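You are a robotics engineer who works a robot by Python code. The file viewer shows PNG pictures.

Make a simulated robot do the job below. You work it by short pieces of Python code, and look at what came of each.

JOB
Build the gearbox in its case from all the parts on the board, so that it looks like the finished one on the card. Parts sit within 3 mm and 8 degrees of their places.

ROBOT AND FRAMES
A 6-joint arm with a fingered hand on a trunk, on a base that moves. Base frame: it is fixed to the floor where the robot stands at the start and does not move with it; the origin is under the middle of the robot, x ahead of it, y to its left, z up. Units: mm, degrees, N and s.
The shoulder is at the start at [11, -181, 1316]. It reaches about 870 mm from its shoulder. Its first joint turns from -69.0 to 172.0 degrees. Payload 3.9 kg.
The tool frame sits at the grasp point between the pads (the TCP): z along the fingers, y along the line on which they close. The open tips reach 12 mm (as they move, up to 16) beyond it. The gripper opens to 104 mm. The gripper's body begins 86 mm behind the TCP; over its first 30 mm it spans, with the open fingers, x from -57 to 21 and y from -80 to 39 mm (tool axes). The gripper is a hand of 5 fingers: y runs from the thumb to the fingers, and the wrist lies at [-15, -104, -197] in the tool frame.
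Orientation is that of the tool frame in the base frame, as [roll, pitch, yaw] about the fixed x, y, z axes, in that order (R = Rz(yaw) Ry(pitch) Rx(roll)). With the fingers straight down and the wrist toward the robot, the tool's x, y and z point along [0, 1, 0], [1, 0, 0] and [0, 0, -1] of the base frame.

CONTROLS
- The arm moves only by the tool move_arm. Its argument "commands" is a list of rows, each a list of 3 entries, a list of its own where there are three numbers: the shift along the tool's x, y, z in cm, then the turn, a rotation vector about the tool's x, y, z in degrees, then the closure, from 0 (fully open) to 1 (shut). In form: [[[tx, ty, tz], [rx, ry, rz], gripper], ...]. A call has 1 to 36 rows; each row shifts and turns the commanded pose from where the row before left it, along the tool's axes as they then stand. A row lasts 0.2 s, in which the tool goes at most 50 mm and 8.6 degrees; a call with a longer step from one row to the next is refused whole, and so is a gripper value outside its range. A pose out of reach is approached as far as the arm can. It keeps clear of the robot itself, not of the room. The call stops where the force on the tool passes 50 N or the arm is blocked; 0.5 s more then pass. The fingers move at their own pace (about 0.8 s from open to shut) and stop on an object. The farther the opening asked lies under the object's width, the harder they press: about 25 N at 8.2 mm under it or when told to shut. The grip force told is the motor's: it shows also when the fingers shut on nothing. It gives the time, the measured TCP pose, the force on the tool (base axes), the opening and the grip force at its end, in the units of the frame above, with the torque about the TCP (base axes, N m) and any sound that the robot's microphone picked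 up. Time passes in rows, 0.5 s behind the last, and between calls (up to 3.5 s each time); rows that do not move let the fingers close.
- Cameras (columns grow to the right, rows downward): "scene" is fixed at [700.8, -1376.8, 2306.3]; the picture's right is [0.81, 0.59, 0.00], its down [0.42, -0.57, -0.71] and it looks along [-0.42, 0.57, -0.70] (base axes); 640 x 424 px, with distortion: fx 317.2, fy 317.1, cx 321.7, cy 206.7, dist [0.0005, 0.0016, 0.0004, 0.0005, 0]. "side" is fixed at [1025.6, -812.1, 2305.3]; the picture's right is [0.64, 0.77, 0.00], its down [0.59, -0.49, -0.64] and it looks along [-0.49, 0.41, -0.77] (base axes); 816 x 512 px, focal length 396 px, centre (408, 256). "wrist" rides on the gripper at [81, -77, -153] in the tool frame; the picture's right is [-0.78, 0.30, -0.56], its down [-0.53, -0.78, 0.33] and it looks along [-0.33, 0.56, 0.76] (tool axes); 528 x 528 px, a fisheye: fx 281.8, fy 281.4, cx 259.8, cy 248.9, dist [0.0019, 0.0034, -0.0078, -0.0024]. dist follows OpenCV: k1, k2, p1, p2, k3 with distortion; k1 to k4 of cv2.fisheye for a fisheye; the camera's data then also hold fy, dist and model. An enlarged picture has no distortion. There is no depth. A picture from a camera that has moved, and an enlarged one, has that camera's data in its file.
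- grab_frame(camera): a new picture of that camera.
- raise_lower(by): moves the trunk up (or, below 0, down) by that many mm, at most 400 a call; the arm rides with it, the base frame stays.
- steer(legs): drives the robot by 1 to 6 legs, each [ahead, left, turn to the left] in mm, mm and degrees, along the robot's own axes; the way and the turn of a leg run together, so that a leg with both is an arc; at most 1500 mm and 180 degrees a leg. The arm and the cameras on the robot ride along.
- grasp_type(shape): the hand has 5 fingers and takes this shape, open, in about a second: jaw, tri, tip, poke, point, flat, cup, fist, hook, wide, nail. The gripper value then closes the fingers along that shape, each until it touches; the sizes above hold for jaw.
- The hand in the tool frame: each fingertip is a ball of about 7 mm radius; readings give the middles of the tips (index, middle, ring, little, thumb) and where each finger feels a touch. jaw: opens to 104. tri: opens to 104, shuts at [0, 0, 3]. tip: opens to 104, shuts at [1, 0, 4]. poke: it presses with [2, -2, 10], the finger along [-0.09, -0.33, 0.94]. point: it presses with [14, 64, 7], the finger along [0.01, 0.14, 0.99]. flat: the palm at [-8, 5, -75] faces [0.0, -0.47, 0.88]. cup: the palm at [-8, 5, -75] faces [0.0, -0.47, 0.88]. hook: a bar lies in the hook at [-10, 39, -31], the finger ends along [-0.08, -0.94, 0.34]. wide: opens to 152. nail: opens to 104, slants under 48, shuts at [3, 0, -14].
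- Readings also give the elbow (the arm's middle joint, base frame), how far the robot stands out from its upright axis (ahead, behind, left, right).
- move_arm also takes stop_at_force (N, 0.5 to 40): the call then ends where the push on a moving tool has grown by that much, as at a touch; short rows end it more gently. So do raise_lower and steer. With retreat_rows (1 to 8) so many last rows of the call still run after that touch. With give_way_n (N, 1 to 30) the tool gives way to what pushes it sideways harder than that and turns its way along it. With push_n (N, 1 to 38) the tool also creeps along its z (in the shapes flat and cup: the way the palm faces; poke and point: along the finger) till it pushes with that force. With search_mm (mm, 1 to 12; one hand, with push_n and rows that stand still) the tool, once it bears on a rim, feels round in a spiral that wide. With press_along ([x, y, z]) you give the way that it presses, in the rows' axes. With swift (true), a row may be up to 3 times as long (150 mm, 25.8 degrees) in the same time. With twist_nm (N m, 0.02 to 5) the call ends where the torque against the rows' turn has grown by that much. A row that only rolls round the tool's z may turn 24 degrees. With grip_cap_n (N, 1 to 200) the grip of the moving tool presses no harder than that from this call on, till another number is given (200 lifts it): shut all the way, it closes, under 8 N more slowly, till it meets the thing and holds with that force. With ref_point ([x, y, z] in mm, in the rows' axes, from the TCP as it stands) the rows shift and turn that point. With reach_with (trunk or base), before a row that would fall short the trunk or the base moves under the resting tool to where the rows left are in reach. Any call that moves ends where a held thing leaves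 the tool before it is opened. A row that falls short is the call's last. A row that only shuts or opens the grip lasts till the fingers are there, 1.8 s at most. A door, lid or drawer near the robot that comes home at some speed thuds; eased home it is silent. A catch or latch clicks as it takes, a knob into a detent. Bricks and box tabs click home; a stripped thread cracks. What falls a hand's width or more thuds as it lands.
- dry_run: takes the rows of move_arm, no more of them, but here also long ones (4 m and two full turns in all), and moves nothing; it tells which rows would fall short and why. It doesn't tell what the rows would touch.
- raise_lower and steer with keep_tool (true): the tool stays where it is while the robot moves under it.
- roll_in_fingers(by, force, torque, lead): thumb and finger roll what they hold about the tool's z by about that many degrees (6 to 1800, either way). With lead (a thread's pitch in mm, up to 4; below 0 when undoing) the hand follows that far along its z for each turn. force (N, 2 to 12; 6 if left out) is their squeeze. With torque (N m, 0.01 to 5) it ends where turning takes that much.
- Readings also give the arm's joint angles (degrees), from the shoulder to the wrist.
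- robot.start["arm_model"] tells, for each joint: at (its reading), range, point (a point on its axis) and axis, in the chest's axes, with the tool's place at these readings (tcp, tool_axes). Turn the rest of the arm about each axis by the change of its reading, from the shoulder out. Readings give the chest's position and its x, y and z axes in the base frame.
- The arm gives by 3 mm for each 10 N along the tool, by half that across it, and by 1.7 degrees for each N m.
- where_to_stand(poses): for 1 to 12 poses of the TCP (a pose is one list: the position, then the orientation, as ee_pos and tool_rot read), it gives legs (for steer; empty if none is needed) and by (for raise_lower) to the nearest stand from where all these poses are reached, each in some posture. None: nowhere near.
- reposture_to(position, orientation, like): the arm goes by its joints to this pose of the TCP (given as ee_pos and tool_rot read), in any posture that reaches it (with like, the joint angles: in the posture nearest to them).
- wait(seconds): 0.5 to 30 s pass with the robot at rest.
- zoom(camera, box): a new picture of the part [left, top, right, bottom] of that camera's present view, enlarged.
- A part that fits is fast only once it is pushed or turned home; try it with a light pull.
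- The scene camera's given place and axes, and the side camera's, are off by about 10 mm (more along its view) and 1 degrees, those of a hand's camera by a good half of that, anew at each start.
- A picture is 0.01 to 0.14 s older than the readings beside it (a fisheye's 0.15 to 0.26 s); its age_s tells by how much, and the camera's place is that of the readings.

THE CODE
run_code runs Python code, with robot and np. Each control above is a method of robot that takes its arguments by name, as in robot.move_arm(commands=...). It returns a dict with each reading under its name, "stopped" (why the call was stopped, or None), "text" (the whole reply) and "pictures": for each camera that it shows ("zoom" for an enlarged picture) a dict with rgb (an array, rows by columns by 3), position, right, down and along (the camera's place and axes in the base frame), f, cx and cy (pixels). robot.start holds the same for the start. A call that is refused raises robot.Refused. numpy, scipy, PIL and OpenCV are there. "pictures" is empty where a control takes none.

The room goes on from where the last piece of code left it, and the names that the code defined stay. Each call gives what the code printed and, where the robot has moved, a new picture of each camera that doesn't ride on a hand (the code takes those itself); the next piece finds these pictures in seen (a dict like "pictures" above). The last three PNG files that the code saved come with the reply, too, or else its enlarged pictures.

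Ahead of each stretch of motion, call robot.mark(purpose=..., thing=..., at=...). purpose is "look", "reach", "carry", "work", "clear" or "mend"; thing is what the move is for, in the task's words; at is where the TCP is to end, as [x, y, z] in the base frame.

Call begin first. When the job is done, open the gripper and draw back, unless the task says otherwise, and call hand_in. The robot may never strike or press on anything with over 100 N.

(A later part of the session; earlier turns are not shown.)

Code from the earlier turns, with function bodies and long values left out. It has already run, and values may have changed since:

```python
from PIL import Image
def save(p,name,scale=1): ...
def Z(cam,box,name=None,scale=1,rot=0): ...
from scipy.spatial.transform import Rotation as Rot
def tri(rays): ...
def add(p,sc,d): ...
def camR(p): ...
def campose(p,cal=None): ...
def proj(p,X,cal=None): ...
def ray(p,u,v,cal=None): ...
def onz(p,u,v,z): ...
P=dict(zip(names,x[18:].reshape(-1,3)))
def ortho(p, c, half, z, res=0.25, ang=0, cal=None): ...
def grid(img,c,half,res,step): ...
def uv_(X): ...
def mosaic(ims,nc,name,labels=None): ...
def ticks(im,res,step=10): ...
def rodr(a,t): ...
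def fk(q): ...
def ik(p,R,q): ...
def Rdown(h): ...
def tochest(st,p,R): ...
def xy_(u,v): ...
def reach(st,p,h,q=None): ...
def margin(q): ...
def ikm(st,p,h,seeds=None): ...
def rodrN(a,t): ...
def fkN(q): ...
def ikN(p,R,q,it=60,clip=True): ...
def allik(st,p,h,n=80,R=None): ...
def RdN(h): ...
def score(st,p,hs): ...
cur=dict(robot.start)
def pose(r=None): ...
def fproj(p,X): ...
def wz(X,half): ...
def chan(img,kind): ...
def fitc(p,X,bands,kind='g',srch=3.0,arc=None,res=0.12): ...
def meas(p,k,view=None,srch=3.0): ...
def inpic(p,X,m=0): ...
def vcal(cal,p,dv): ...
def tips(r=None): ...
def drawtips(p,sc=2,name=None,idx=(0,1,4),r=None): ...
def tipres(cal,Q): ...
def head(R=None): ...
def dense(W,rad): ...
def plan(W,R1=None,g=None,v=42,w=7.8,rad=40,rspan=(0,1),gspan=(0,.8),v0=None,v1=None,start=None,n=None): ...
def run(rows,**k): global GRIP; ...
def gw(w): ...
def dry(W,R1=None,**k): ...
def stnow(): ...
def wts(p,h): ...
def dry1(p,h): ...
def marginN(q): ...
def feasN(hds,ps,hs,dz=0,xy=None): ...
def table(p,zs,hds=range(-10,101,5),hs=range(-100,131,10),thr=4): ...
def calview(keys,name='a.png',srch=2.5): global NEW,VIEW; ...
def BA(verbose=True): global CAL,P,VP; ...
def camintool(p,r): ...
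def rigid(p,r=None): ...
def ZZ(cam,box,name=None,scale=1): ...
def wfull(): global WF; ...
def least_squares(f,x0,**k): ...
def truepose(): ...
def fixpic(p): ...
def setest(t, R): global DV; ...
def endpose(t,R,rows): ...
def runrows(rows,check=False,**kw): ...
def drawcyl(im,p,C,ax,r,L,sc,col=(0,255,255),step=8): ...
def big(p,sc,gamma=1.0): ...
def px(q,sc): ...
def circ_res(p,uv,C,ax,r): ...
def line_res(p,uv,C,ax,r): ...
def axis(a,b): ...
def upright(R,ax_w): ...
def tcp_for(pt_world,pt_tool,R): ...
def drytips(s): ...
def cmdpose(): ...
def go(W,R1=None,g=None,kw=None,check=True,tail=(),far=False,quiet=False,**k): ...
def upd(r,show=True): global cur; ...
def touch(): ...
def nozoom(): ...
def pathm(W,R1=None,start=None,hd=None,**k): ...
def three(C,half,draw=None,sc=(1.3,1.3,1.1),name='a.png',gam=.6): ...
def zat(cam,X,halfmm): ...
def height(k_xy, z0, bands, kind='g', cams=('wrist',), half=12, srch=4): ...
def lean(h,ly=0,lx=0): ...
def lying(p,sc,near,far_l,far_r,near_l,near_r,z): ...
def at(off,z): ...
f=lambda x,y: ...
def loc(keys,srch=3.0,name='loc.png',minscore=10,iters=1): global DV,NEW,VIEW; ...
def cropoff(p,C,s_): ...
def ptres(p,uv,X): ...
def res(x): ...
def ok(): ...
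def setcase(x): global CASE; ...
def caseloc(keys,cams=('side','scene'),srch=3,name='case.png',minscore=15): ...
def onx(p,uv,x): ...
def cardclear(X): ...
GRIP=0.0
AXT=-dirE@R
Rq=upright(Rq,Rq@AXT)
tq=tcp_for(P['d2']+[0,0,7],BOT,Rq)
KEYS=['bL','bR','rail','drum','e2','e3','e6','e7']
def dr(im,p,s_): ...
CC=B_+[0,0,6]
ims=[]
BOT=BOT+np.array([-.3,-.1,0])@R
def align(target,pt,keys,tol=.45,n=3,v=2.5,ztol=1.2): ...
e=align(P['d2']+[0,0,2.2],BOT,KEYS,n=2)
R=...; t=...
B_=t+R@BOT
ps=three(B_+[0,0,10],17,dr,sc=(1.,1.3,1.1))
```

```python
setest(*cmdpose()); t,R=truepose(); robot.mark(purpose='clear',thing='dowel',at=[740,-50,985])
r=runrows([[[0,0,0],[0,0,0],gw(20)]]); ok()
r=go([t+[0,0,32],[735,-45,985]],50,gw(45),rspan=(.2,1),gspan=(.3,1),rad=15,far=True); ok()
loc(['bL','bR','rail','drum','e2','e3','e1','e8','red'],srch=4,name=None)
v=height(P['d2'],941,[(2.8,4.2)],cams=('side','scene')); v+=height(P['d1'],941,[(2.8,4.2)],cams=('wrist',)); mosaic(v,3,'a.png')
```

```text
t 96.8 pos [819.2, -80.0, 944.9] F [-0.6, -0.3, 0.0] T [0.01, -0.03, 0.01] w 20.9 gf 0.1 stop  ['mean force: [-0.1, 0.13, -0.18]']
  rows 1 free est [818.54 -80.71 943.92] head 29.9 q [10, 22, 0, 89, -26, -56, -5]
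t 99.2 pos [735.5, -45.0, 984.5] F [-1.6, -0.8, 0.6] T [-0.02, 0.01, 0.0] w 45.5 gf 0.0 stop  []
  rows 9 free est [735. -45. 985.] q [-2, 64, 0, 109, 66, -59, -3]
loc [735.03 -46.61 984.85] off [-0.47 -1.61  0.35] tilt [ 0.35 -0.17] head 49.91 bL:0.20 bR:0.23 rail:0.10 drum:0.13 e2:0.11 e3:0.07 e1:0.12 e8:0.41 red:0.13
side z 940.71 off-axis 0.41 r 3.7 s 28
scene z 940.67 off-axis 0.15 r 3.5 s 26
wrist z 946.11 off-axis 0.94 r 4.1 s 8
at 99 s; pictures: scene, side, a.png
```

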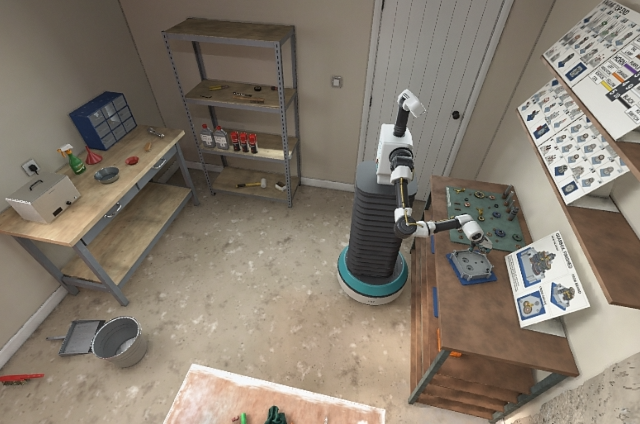

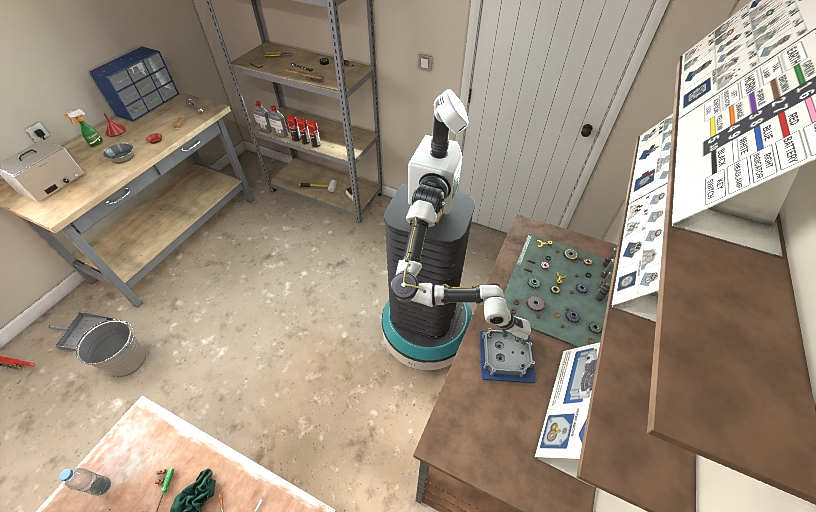

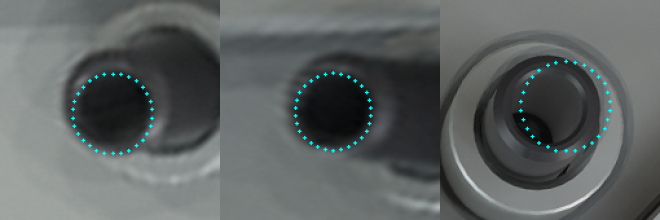

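```python
def shape(s_):
    global GRIP
    t,R=truepose(); upd(robot.grasp_type(shape=s_),show=False); GRIP=0.0; setest(t,R); print('shape',s_,cur['wrist_force'])
def turn(hd):
    d=hd-cur['robot x, y, heading'][2]; upd(robot.steer(legs=[[0,0,float(d)]])); print('  base',cur['robot x, y, heading']); setest(*pose()); ok()
def swing(p,d):
    c=np.array([*cur['robot x, y, heading'][:2],0]); return c+Rot.from_euler('z',d,degrees=True).as_matrix()@(np.array(p,float)-c)
BOARD=['red','yelL','yelS','bluS','bluH','grnS','grnH','brg1','brg2','fork1','fork2','wash1','wash2']
def near(keys,X,n=8): return sorted(keys,key=lambda k:np.linalg.norm(P[k][:2]-np.array(X)[:2]))[:n]
X=P['brg1']; robot.mark(purpose='reach',thing='bearing',at=[float(X[0]),float(X[1]),903.7])
shape('tri'); turn(72)
Rb=lean(92,0,-1.5); CEN=np.array([1.0,0.3,0]); tg=tcp_for([X[0],X[1],903.7],CEN,Rb)
print(pathm([tg+[0,0,55],tg+[0,0,18],tg],Rb))
r=go([tg+[0,0,55],tg+[0,0,18]],Rb,gw(46),far=True,kw=dict(grip_cap_n=200)); ok(); touch()
loc(near(BOARD,X),srch=4,name='loc.png'); t,R=truepose()
```

```text
shape tri [-0.3, -0.3, -0.5]
t 102.3 pos [680.5, 394.6, 985.0] F [0.1, 0.0, -0.2] T [-0.01, 0.01, 0.01] w 103.2 gf 0.0 stop  []
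  base [137.1, 103.7, 72.4]
[5, 7, 15, 20, 23, 24]
t 104.7 pos [570.9, 386.7, 923.3] F [-0.8, 0.0, 1.1] T [-0.01, 0.0, -0.03] w 46.0 gf 0.1 stop  []
  rows 6 free est [570.13 387.57 921.69] q [-10, 43, 0, 121, 42, -64, 2]
  tips [[8.7, 29.3, 3.8], [-8.6, 31.3, 3.7], [0.1, -31.1, 3.0]]
loc [571.3  386.7  921.83] off [ 0.4   0.   -1.47] tilt [-0.13  1.34] head 91.93 brg1:0.05 fork2:0.12 grnH:0.05 yelS:0.29 fork1:0.09 yelL:0.20
at 105 s; pictures: scene, side, loc.png
```

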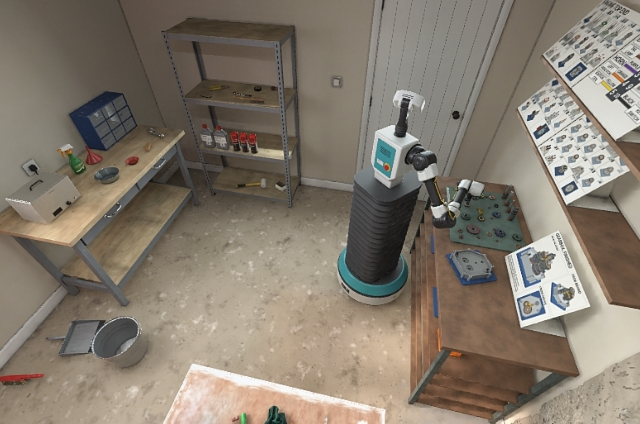

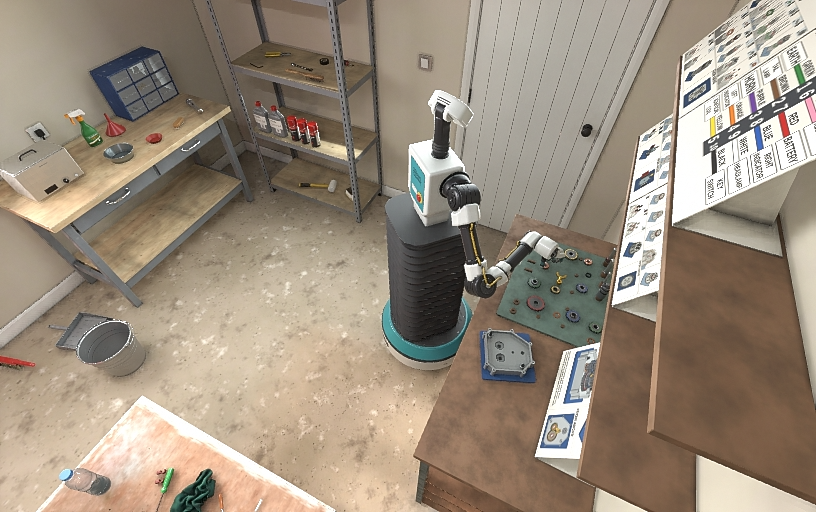

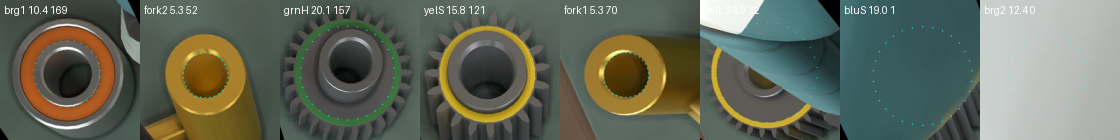

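```python
tg=tcp_for([X[0],X[1],903.5],CEN,R)
r=go([tg+[0,0,8],tg],v=7,v1=3,rad=3,tail=[1.0],kw=dict(grip_cap_n=8)); ok(); touch()
KB=['fork2','grnH','yelS','fork1','red']
loc(KB,srch=3,name=None); t,R=truepose(); tg0=t.copy()
r=go([t+[0,0,6]],v=3); touch(); loc(KB,srch=3,name=None); t,R=truepose()
def held(bands,kind,guess,half=None,srch=3):
    t,R=truepose(); C=t+R@guess; p=fixpic(wz(C,half or bands[-1][1]+9)); Y,rb,s_,vis=fitc(p,C,bands,kind,srch=srch); h=(Y-t)@R; print('held',h,'r %.2f s %.0f'%(rb,s_)); return h,p
HB_,p=held([(9.5,16)],'c',(P['brg1']-tg0)@R)
im=big(p,1.3,.7); drawcyl(im,p,t+R@HB_,[0,0,-1],14.9,0,1.3,(255,255,0),step=5); drawcyl(im,p,t+R@HB_-[0,0,.4],[0,0,-1],17.5,9.5,1.3,step=5); Image.fromarray(im).save('a.png')
```

```text
t 107.2 pos [570.4, 388.5, 902.6] F [-0.5, 0.5, 0.1] T [0.0, -0.02, 0.02] w 28.0 gf 7.5 stop  ['touch: [[7.6, 16.0, 4.9], [-6.9, 15.5, 3.7], -, -, [1.2, -16.9, 2.8]]']
  rows 4 free est [570.13 387.57 903.49] q [-10, 40, 0, 119, 41, -64, -2]
  tips [[8.6, 20.0, 3.5], [-8.3, 19.4, 3.8], [0.0, -22.7, 3.0]]
loc [570.54 388.83 902.99] off [0.14 0.33 0.39] tilt [-0.13  1.43] head 91.99 fork2:0.12 grnH:0.07 yelS:0.19 fork1:0.03
t 108.1 pos [568.8, 389.7, 909.0] F [-0.2, -0.6, -0.3] T [0.01, 0.02, -0.02] w 27.6 gf 7.8 stop  ['touch: [[6.9, 15.4, 4.0], [-7.4, 15.6, 3.9], -, -, [1.4, -17.5, 2.8]]']
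  rows 3 free est [570.54 388.83 908.99] q [-10, 41, 0, 120, 41, -64, -1]
  tips [[8.6, 20.0, 3.5], [-8.3, 19.4, 3.8], [0.0, -22.7, 3.0]]
loc [570.63 389.02 907.52] off [ 1.83 -0.68 -1.48] tilt [-0.12  1.37] head 91.96 fork2:0.14 grnH:0.05 yelS:0.21 fork1:0.03
held [ 1.55 -0.49  1.77] r 10.55 s 166
at 108 s; pictures: scene, side, a.png
```

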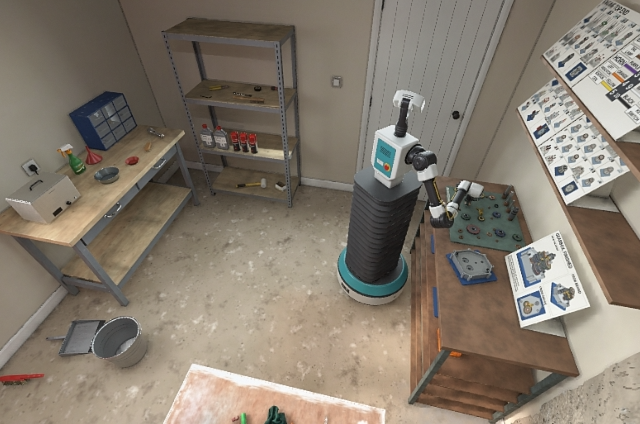

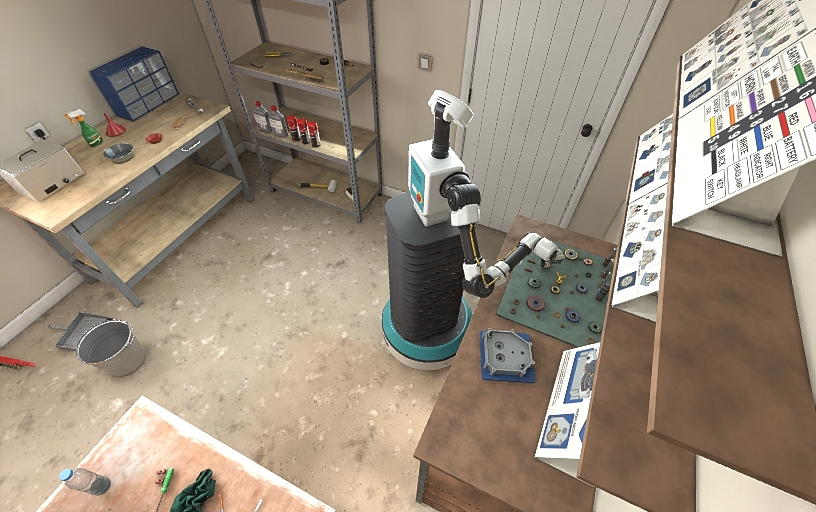

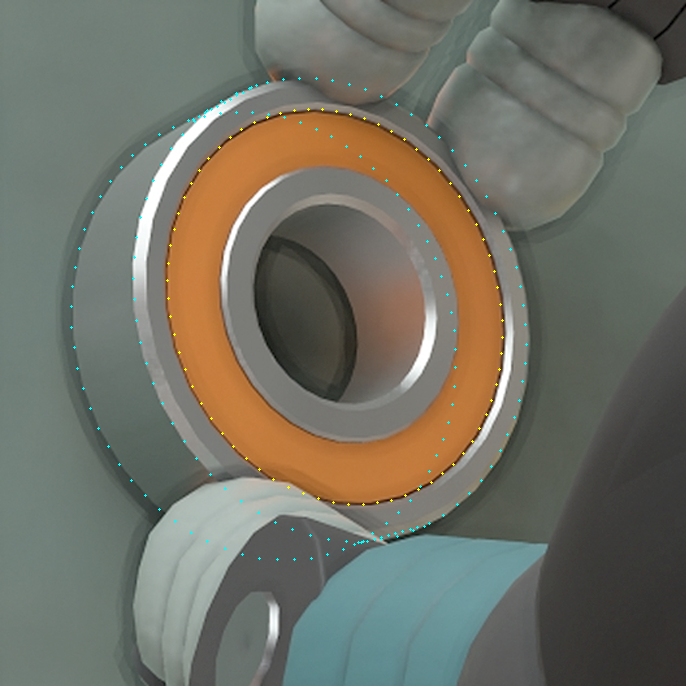

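```python
def carry(target,pt,Rcase,hd_case,zc,hover,v=42,zlift=None,check_only=False,cap=None,vl=None):
    # lift, let the base's turn take the hand over the target, then sink to the hover pose
    t,R=truepose(); d=cur['robot x, y, heading'][2]-hd_case; Rz=Rot.from_euler('z',d,degrees=True).as_matrix()
    th=tcp_for(np.array(target)+[0,0,hover],pt,Rcase); up=swing([th[0],th[1],zc],d); W=[[t[0],t[1],zlift or min(zc,t[2]+45)],up]
    print('  margins',pathm(W,Rz@Rcase,rspan=(.15,1)),pathm([th],Rcase,start=(np.array([th[0],th[1],zc]),Rcase),hd=hd_case))
    if check_only: return
    go(W,Rz@Rcase,rspan=(.15,1),v=v,v0=vl or 6,rad=25,far=True); ok()
    if abs(d)>1: turn(hd_case)
    go([th],Rcase,v=min(v,25),far=True); ok()
Rc_=lean(42,0,-1.5); DOWN=np.array([0,0,-1.])@R; BOT=HB_+10.7*DOWN
robot.mark(purpose='carry',thing='bearing',at=tcp_for(P['bR']-[0,0,2],BOT,Rc_).tolist())
carry(P['bR'],BOT,Rc_,22,968,12); touch()
CASEK=['bL','bR','rail','drum','e1','e2','e3','e7','e8','e6']
loc(CASEK,srch=4,iters=2); t,R=truepose()
HB_,p=held([(9.5,16)],'c',HB_); BOT=HB_+10.7*DOWN; print(t+R@BOT-P['bR'])
def drb(im,p,s_,k='bR'): drawcyl(im,p,t+R@HB_-[0,0,.4],[0,0,-1],17.5,9.5,s_,step=6); drawcyl(im,p,P[k],[0,0,-1],17.7,0,s_,(255,0,0),step=6)
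ps=three(t+R@BOT,32,drb,sc=(1.2,1.3,1.1))
```

```text
margins [22, 21, 19, 19, 20, 21, 21] [23, 24]
t 110.7 pos [693.8, 433.3, 968.3] F [-0.7, -0.2, 0.2] T [0.02, 0.0, -0.02] w 27.6 gf 8.3 stop  ['touch: [[6.9, 16.0, 4.4], [-6.8, 15.0, 4.1], -, -, [0.9, -16.4, 2.5]]']
  rows 7 free est [695.16 433.58 968.  ] q [11, 49, 0, 99, 59, -69, -14]
t 113.2 pos [741.9, -128.2, 968.8] F [-0.7, 0.6, -1.2] T [-0.04, 0.01, 0.03] w 28.0 gf 7.6 stop  ['touch: [[7.2, 15.5, 3.4], [-7.2, 16.1, 4.3], -, -, [1.2, -16.8, 2.6]]']
  base [133.4, 102.9, 20.9]
t 114.6 pos [746.1, -114.9, 943.5] F [0.4, 0.8, 0.1] T [0.02, -0.01, 0.0] w 28.0 gf 7.8 stop  ['touch: [[7.4, 15.9, 4.4], [-6.6, 16.4, 3.8], -, -, [1.0, -17.1, 2.9]]']
  rows 2 free est [ 747.   -116.02  943.2 ] q [12, 44, 0, 95, 56, -69, -18]
  tips [[8.6, 20.0, 3.5], [-8.3, 19.4, 3.8], [0.0, -22.7, 3.0]]
loc [ 747.19 -115.76  943.45] off [ 1.09 -0.86 -0.05] tilt [1.08 1.02] head 41.97 bL:0.05 rail:0.36 e1:0.11 e2:0.08 e3:0.17 e7:0.06 e8:0.20 e6:0.36
held [ 1.29 -0.65  1.77] r 10.40 s 156
[ 0.24 -0.04 12.25]
at 115 s; pictures: scene, side, loc.png, a.png
```

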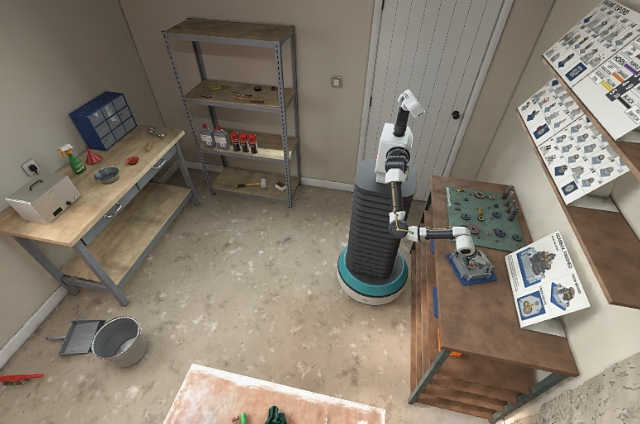

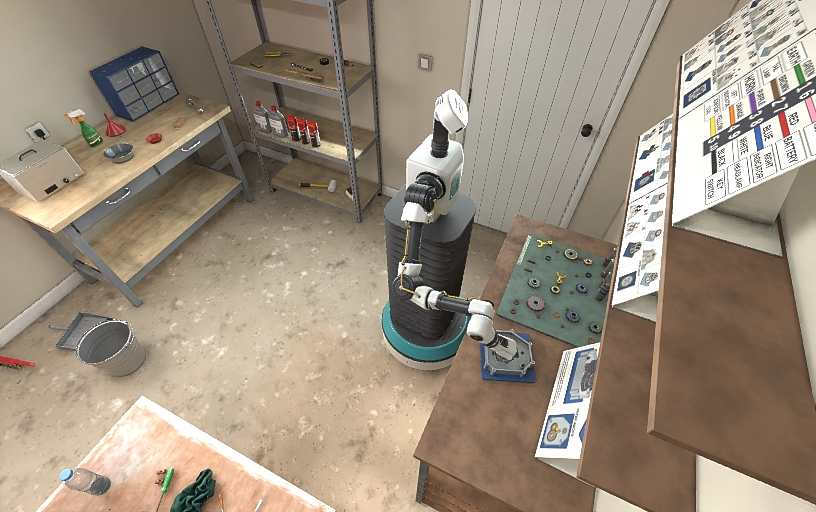

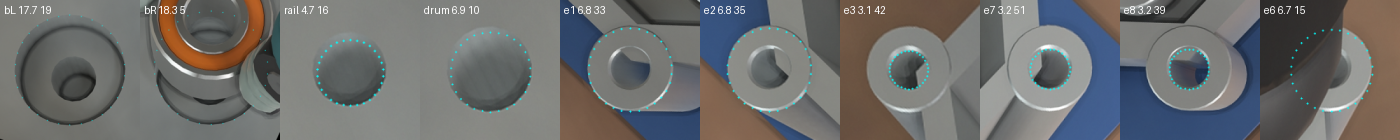

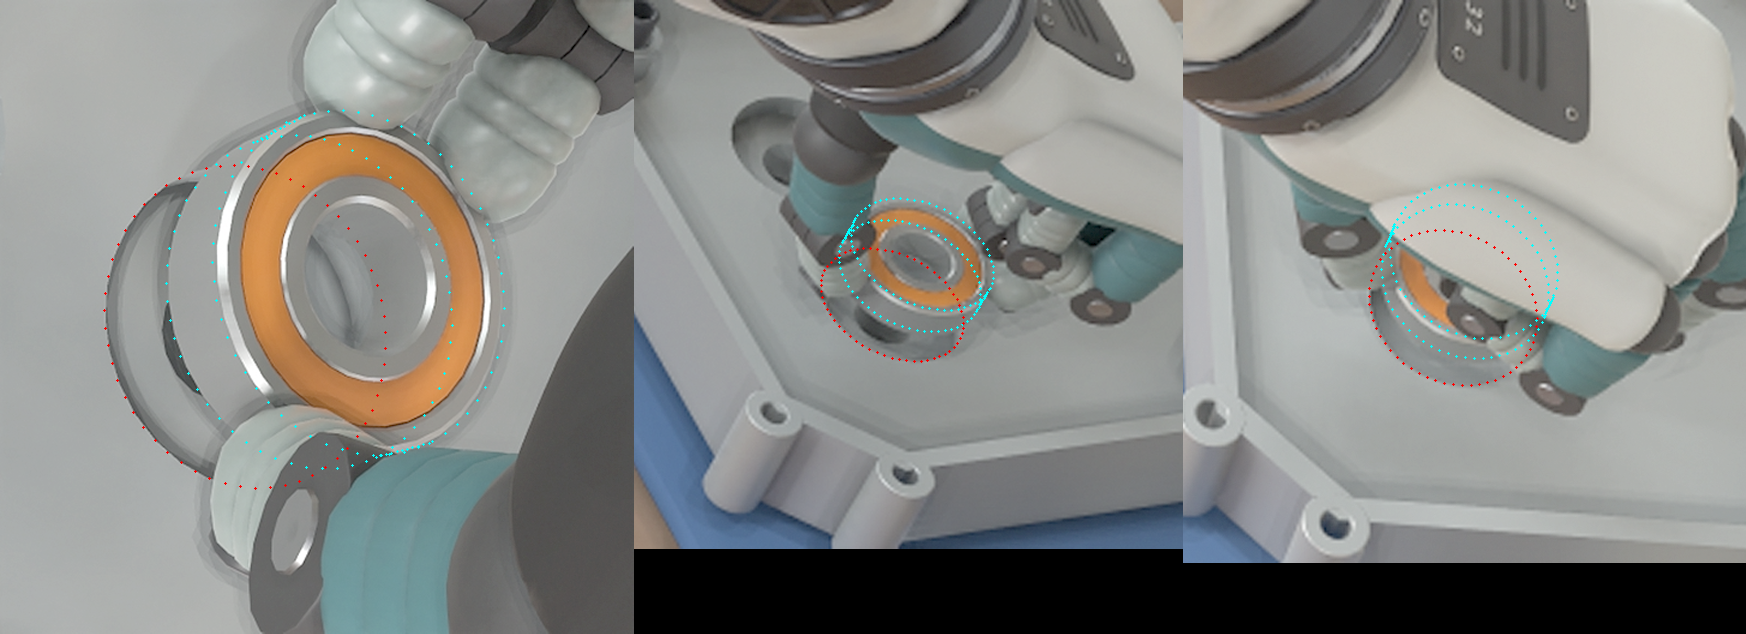

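```python
KEYS=['bL','rail','e1','e2','e3','e7','e8']
r=go([tcp_for(P['bR']+[0,0,2],BOT,R)],v=5,v1=2); ok(); loc(KEYS,srch=3,name=None)
e=align(P['bR']+[0,0,1.6],BOT,KEYS,tol=.35,n=2); t,R=truepose()
r=go([tcp_for(P['bR']+[0,0,-3.2],BOT,R)],v=1.2,kw=dict(stop_at_force=3)); touch()
loc(KEYS,srch=3,name=None); t,R=truepose(); print(t+R@BOT-P['bR']); h2,p=held([(9.5,16)],'c',HB_)
ps=three(t+R@BOT,28,drb,sc=(1.1,1.3,1.1))
```

```text
t 115.7 pos [746.8, -115.6, 933.2] F [0.6, 0.2, -0.1] T [-0.04, 0.02, 0.02] w 28.0 gf 7.7 stop  ['touch: [[8.2, 15.5, 4.3], [-7.4, 16.3, 3.8], -, -, [0.6, -17.3, 3.5]]']
  rows 3 free est [ 746.95 -115.72  933.2 ] q [12, 43, 0, 94, 56, -68, -19]
loc [ 745.79 -116.99  934.03] off [-1.01 -1.39  0.83] tilt [1.03 1.  ] head 41.97 bL:0.11 rail:0.34 e1:0.10 e2:0.07 e3:0.13 e7:0.13 e8:0.17
t 116.1 pos [747.4, -113.2, 930.8] F [0.4, 0.5, -1.3] T [0.0, -0.01, -0.02] w 28.0 gf 7.8 stop  ['touch: [[8.5, 15.9, 4.5], [-7.4, 17.0, 3.6], -, -, [1.1, -17.3, 2.5]]']
  rows 1 free est [ 746.96 -115.72  932.8 ] q [13, 43, 0, 94, 55, -69, -19]
loc [ 746.42 -116.62  933.34] off [-0.98 -3.42  2.54] tilt [1.05 1.03] head 41.94 bL:0.10 rail:0.36 e1:0.16 e2:0.09 e3:0.15 e7:0.10 e8:0.18
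t 116.6 pos [747.2, -113.4, 930.4] F [-0.9, -0.9, 0.4] T [-0.01, 0.0, 0.01] w 28.1 gf 7.8 stop  ['touch: [[8.7, 15.5, 3.9], [-6.8, 15.8, 4.5], -, -, [1.2, -17.2, 3.2]]']
  rows 1 free est [ 746.96 -115.72  932.8 ] q [13, 42, 0, 94, 55, -69, -19]
loc [ 747.71 -114.97  932.39] off [ 0.51 -1.57  1.99] tilt [1.13 0.98] head 41.93 bL:0.07 rail:0.33 e1:0.09 e2:0.03 e3:0.12 e7:0.13 e8:0.26
aligned [ 0.77  0.75 -0.41]
t 118.0 pos [747.1, -113.9, 929.9] F [-0.6, -0.1, 0.2] T [-0.03, 0.01, -0.01] w 28.1 gf 8.5 stop stopped in row 4: the force on the tool changed by as much as was aske ['touch: [[7.6, 16.6, 3.8], [-7.0, 16.0, 4.5], -, -, [0.8, -16.6, 3.3]]']
  rows 4 NOT free est [ 747.1 -113.9  929.9] q [13, 42, 0, 94, 55, -69, -19]
  tips [[10.0, 21.5, 4.4], [-8.7, 19.5, 3.8], [1.1, -21.9, 1.8]]
loc [ 747.76 -115.63  931.09] off [ 0.66 -1.73  1.19] tilt [1.09 0.94] head 41.91 bL:0.06 rail:0.30 e1:0.13 e2:0.04 e3:0.14 e7:0.11 e8:0.26
[ 0.81  0.08 -0.11]
held [ 1.57 -0.1   1.78] r 10.40 s 162
at 118 s; pictures: scene, side, a.png
```

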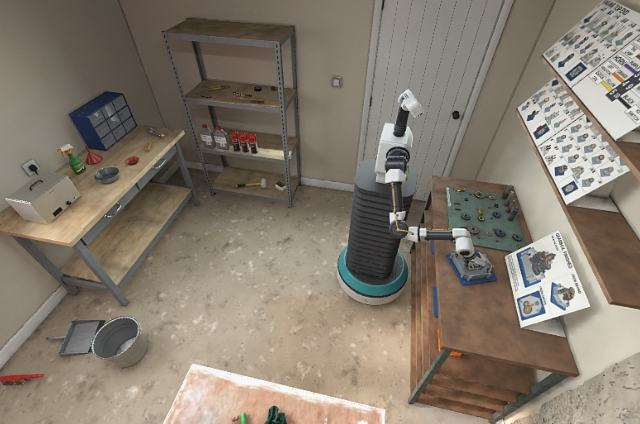

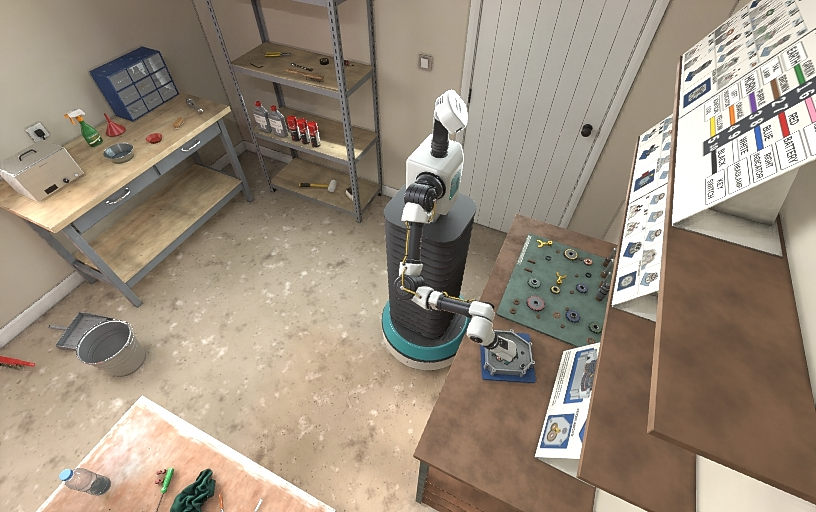

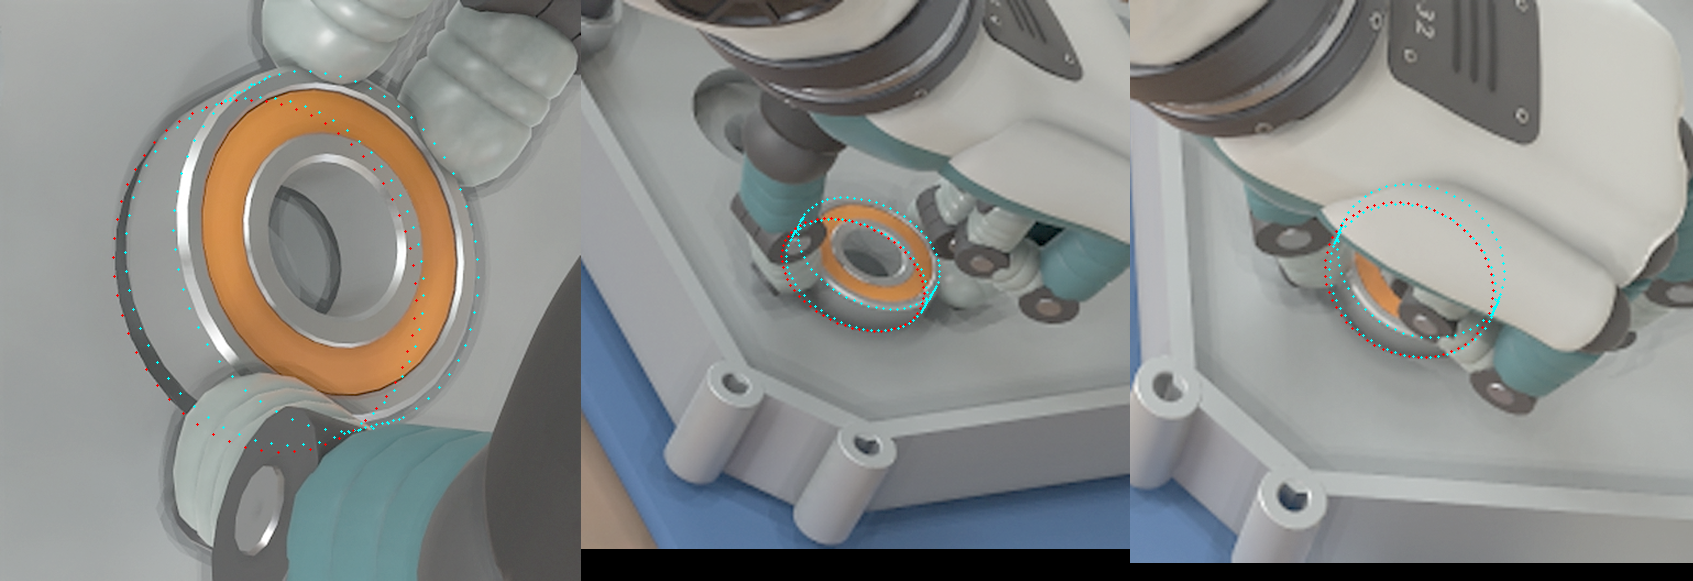

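```python
HB_=h2; BOT=HB_+10.7*DOWN; print(t+R@BOT-P['bR'], cmdpose()[0])
_go=go
def go(W,R1=None,g=None,tail=None,rest=2,**k):
    if tail is None: tail=[GRIP if g is None else g]*rest
    return _go(W,R1,g,tail=tail,**k)
r=go([tcp_for(P['bR']+[0,0,0.1],BOT,R)],v=1.2,check=False,rest=3)
loc(KEYS,srch=3,name=None); t,R=truepose(); h2,p=held([(9.5,16)],'c',HB_); print(t+R@(h2+10.7*DOWN)-P['bR'],cmdpose()[0])
```

```text
[ 1.04  0.65 -0.11] [ 748.05 -113.8   930.51]
t 119.4 pos [745.9, -116.0, 931.2] F [-0.1, 0.8, 0.1] T [-0.03, 0.01, -0.01] w 28.1 gf 8.3 stop  ['mean force: [0.07, 0.15, -0.54]', 'touch: [[8.4, 16.0, 4.3], [-6.9, 14.9, 4.3], -, -, [1.5, -16.7, 2.7]]']
  rows 5 free est [ 746.72 -116.28  931.3 ] q [12, 43, 0, 94, 56, -68, -19]
loc [ 746.03 -116.29  931.17] off [ 0.13 -0.29 -0.03] tilt [1.09 0.98] head 41.90 bL:0.08 rail:0.34 e1:0.12 e2:0.05 e3:0.12 e7:0.14 e8:0.19
held [ 1.66 -0.07  1.78] r 10.40 s 161
[-0.73  0.08 -0.03] [ 746.85 -114.8   930.51]
at 119 s; pictures: scene, side, 911_zoom.png, 912_zoom.png, 913_zoom.png
```

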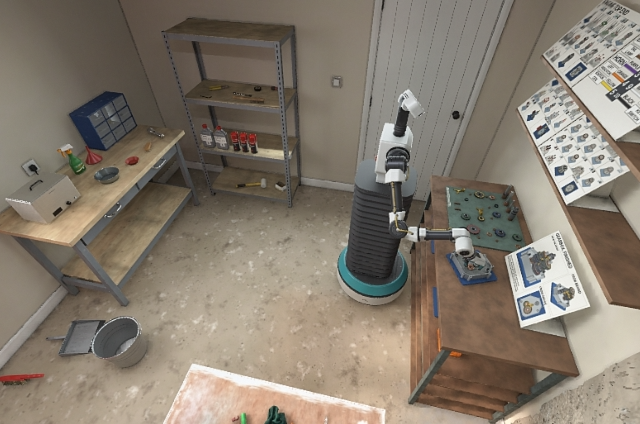

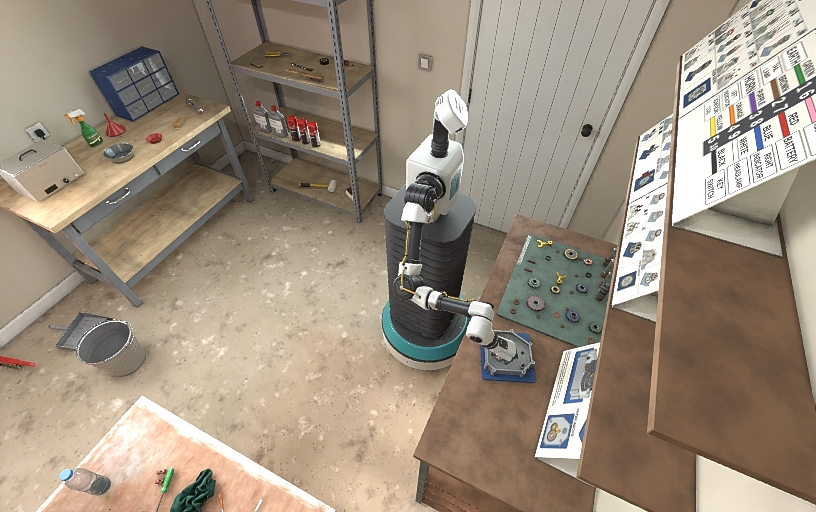

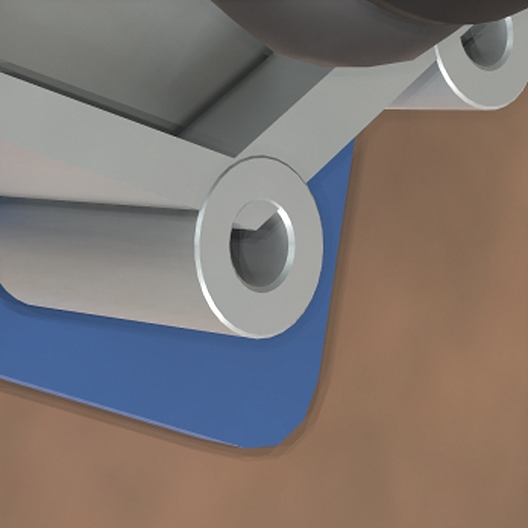

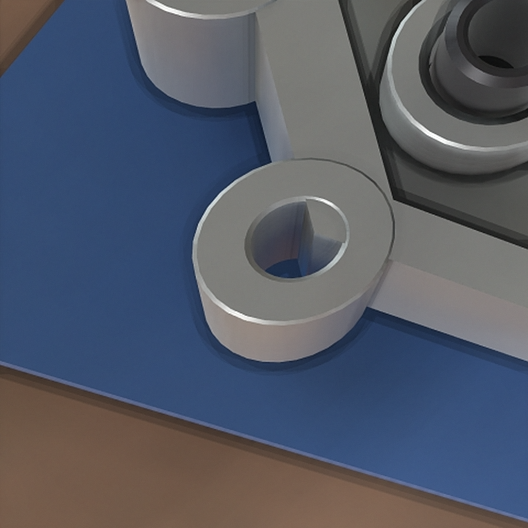

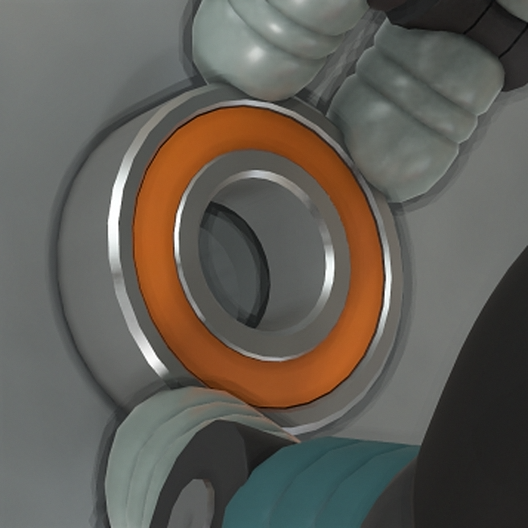

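```python
t,R=loc(KEYS,name=None)
print(t+R@BOT-P['bR'])
_=three(P['bR']+[0,0,5],35,drb,2) if False else None
```

```text
loc [ 746.03 -116.28  931.17] off [ 0.13 -0.28 -0.03] tilt [1.09 0.98] head 41.90 bL:0.08 rail:0.33 e1:0.12 e2:0.05 e3:0.12 e7:0.14 e8:0.19
[-0.69  0.01 -0.03]
at 119 s; pictures: 923_zoom.png, 924_zoom.png, 925_zoom.png
```

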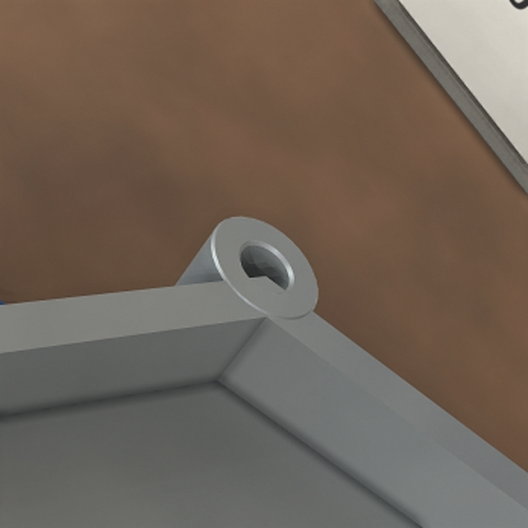

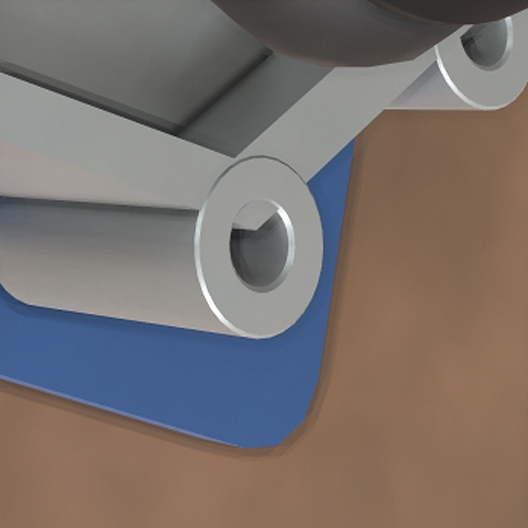

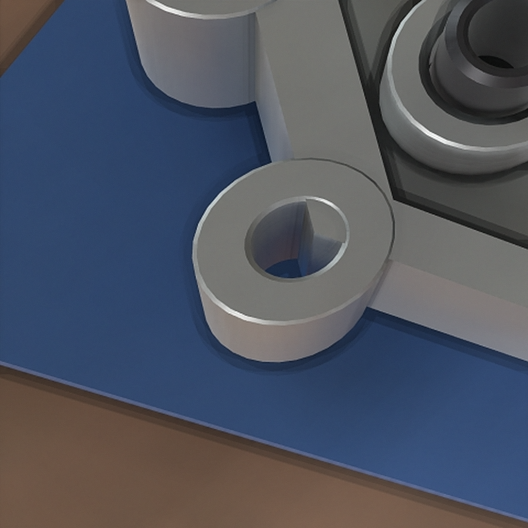

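```python
_=three(P['bR']+[0,0,5],38,None)
```

```text
at 119 s; pictures: a.png
```

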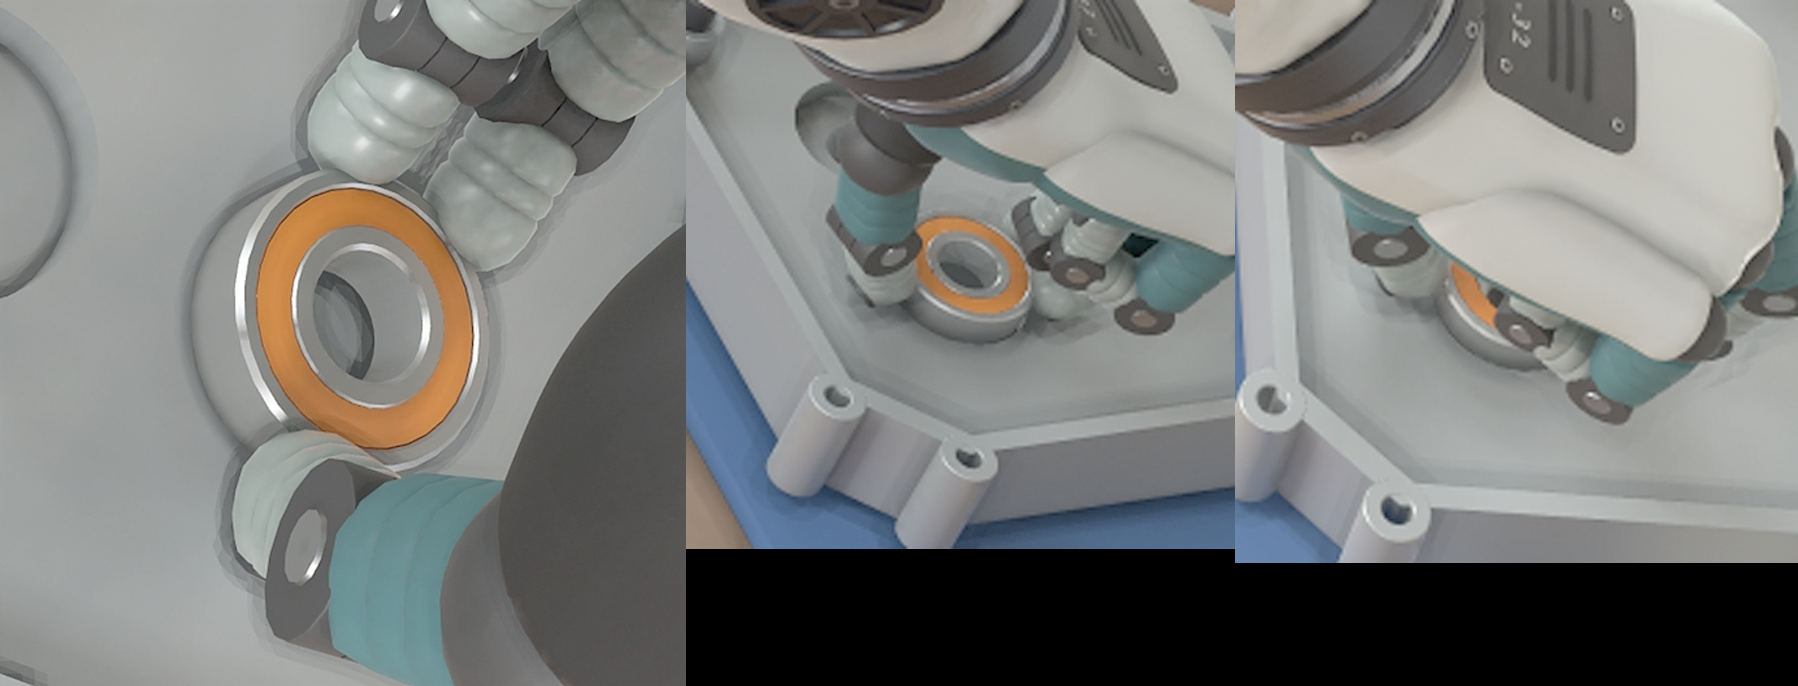

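```python
robot.mark(purpose='carry',thing='bearing',at=[746.6,-116.3,930])
t,R=truepose()
go([t+[0.5,0,-0.3],t+[0.55,0,-1.2]],v=1,rad=.2,check=False,rest=3); ok()
print(cur['text'])
t,R=loc(KEYS,name=None)
h,p=held([(9.5,16)],'c',HB_)
print(t+R@BOT-P['bR'])
_=three(P['bR']+[0,0,5],30,None)
```

```text
t 120.5 pos [745.2, -113.7, 930.5] F [1.0, 0.1, 1.2] T [-0.01, -0.02, 0.03] w 28.0 gf 7.9 stop  ['mean force: [0.35, 0.25, 0.47]', 'touch: [[7.8, 16.3, 3.5], [-7.6, 16.6, 4.7], -, -, [2.4, -18.5, 4.2]]']
  rows 5 free est [ 746.58 -116.28  929.97] q [12, 43, 0, 94, 55, -68, -19]
time_s: 120.5
ee_pos: [745.2, -113.7, 930.5]
tool_rot: [178.6, 0.0, 132.0]
wrist_force: [1.0, 0.1, 1.2]
mean force: [0.35, 0.25, 0.47]
torque: [-0.01, -0.02, 0.03]
gripper_width: 28.0
grasp_force: 7.9
shape: tri
fingertips: [[10.0, 21.5, 4.4], [-10.4, 19.8, 4.5], [-24.6, -4.4, -66.2], [-37.5, -4.9, -71.0], [1.1, -21.9, 1.8]]
touch: [[7.8, 16.3, 3.5], [-7.6, 16.6, 4.7], -, -, [2.4, -18.5, 4.2]]
joint angles: [12.5, 42.6, 0.0, 93.7, 55.4, -68.5, -19.3]
elbow: [367.6, -244.4, 1085.4]
joints allow a turn about the tool's z of: [160.0, -80.0]
trunk travel left (down, up): [-417.0, 40.0]
robot x, y, heading: [133.4, 102.9, 20.9]
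stands out: [554.0, 310.0, 284.0, 518.0]
chest position: [109.5, 91.1, 1314.5]
chest axes: [[0.9347, 0.3555, -0.0056], [-0.3555, 0.9347, 0.0036], [0.0065, -0.0014, 1.0]]
loc [ 747.03 -115.71  930.99] off [ 1.83 -2.01  0.49] tilt [1.1  0.93] head 41.90 bL:0.02 rail:0.30 e1:0.15 e2:0.05 e3:0.14 e7:0.10 e8:0.23
held [ 1.94 -0.23  1.78] r 10.40 s 166
[ 0.31  0.57 -0.21]
at 121 s; pictures: scene, side, a.png
```

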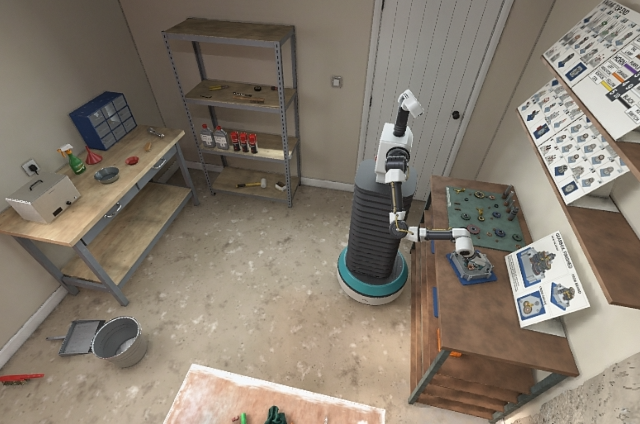

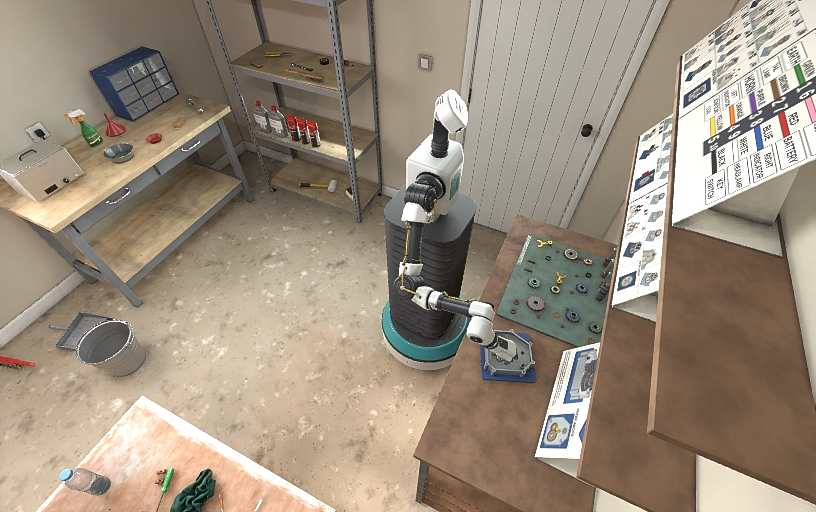

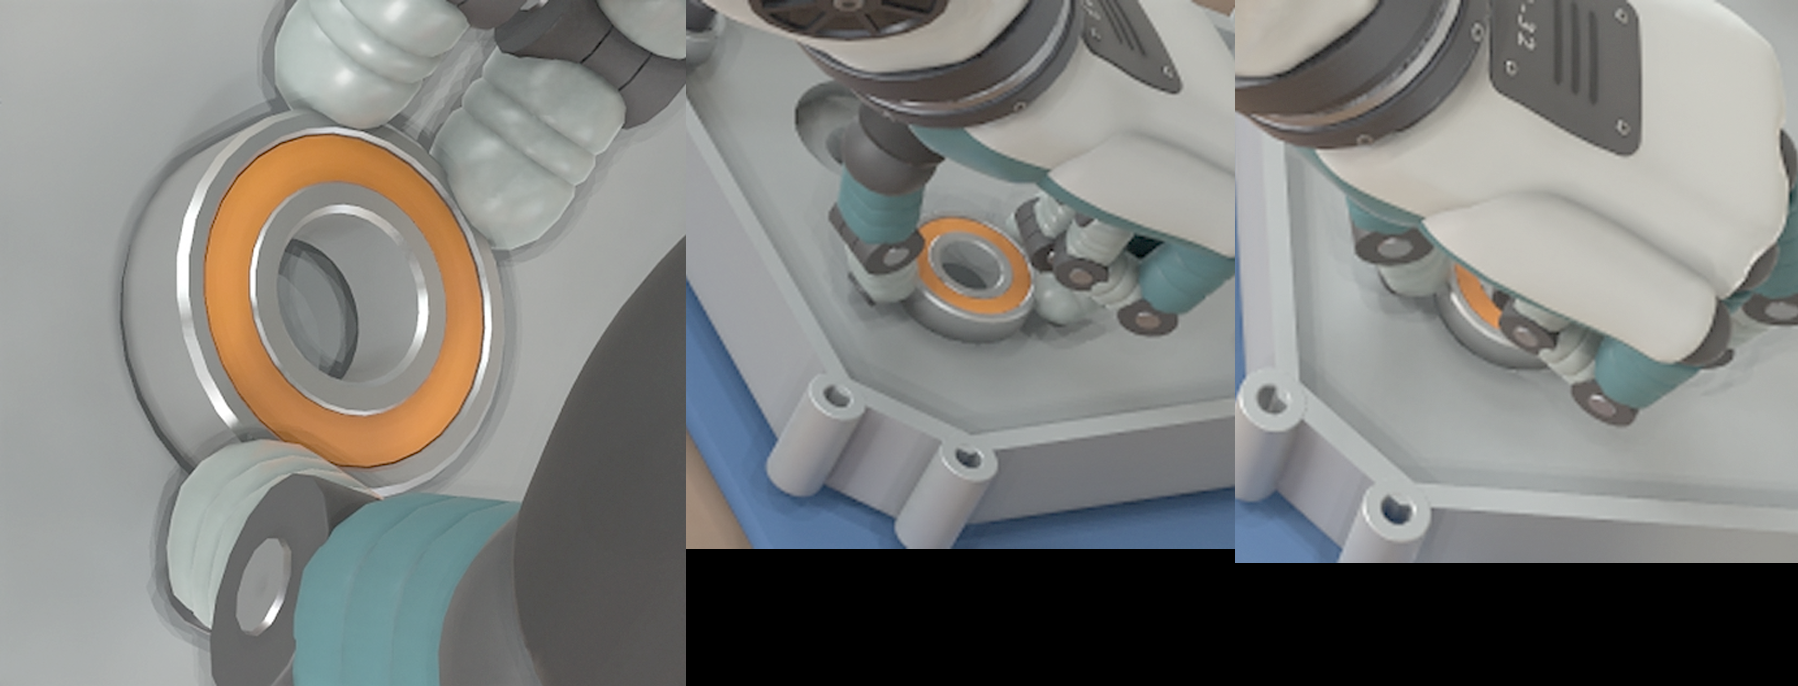

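```python
robot.mark(purpose='work',thing='bearing',at=[746.9,-116.3,930])
t,R=truepose()
d=R.T@np.array([-0.05,-0.65,0])/10
rows=[[(d/2).tolist(),[0,0,0],1.0]]*2+[[[0,0,0],[0,0,0],1.0]]*3
runrows(rows,push_n=4); ok()
print(cur['text'])
t,R=loc(KEYS,name=None)
h,p=held([(9.5,16)],'c',HB_)
print(t+R@(h+10.7*DOWN)-P['bR'])
_=three(P['bR']+[0,0,5],30,None)
```

```text
t 122.7 pos [745.2, -113.5, 930.0] F [0.0, 0.9, 3.8] T [-0.03, 0.11, -0.05] w 29.2 gf 7.9 stop  ['mean force: [-0.3, 0.26, 3.18]', 'touch: [[7.4, 17.3, 4.0], [-6.3, 16.4, 4.0], -, -, [3.3, -20.1, 7.1]]']
  rows 5 NOT free est [ 747.03 -115.51  930.49] head 41.9 q [13, 42, 0, 94, 55, -69, -20]
time_s: 122.7
ee_pos: [745.2, -113.5, 930.0]
tool_rot: [178.6, 0.0, 132.0]
wrist_force: [0.0, 0.9, 3.8]
mean force: [-0.3, 0.26, 3.18]
torque: [-0.03, 0.11, -0.05]
gripper_width: 29.2
grasp_force: 7.9
shape: tri
fingertips: [[9.8, 20.0, 3.9], [-9.5, 20.2, 4.0], [-24.6, -4.4, -66.2], [-37.5, -4.9, -71.0], [1.1, -21.9, 1.8]]
touch: [[7.4, 17.3, 4.0], [-6.3, 16.4, 4.0], -, -, [3.3, -20.1, 7.1]]
joint angles: [12.7, 42.4, 0.0, 93.5, 55.3, -68.6, -19.5]
elbow: [366.6, -242.9, 1083.2]
joints allow a turn about the tool's z of: [160.0, -80.0]
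trunk travel left (down, up): [-417.0, 40.0]
robot x, y, heading: [133.4, 102.9, 20.9]
stands out: [554.0, 310.0, 284.0, 518.0]
chest position: [110.0, 89.9, 1314.9]
chest axes: [[0.9346, 0.3555, -0.0052], [-0.3555, 0.9347, 0.0033], [0.006, -0.0012, 1.0]]
loc [ 746.95 -115.96  930.51] off [ 1.75 -2.46  0.51] tilt [1.09 0.9 ] head 41.92 bL:0.09 rail:0.32 e1:0.11 e2:0.03 e3:0.16 e7:0.12 e8:0.19
held [ 1.62 -0.02  1.78] r 10.40 s 165
[ 0.25  0.4  -0.69]
at 123 s; pictures: scene, side, a.png
```

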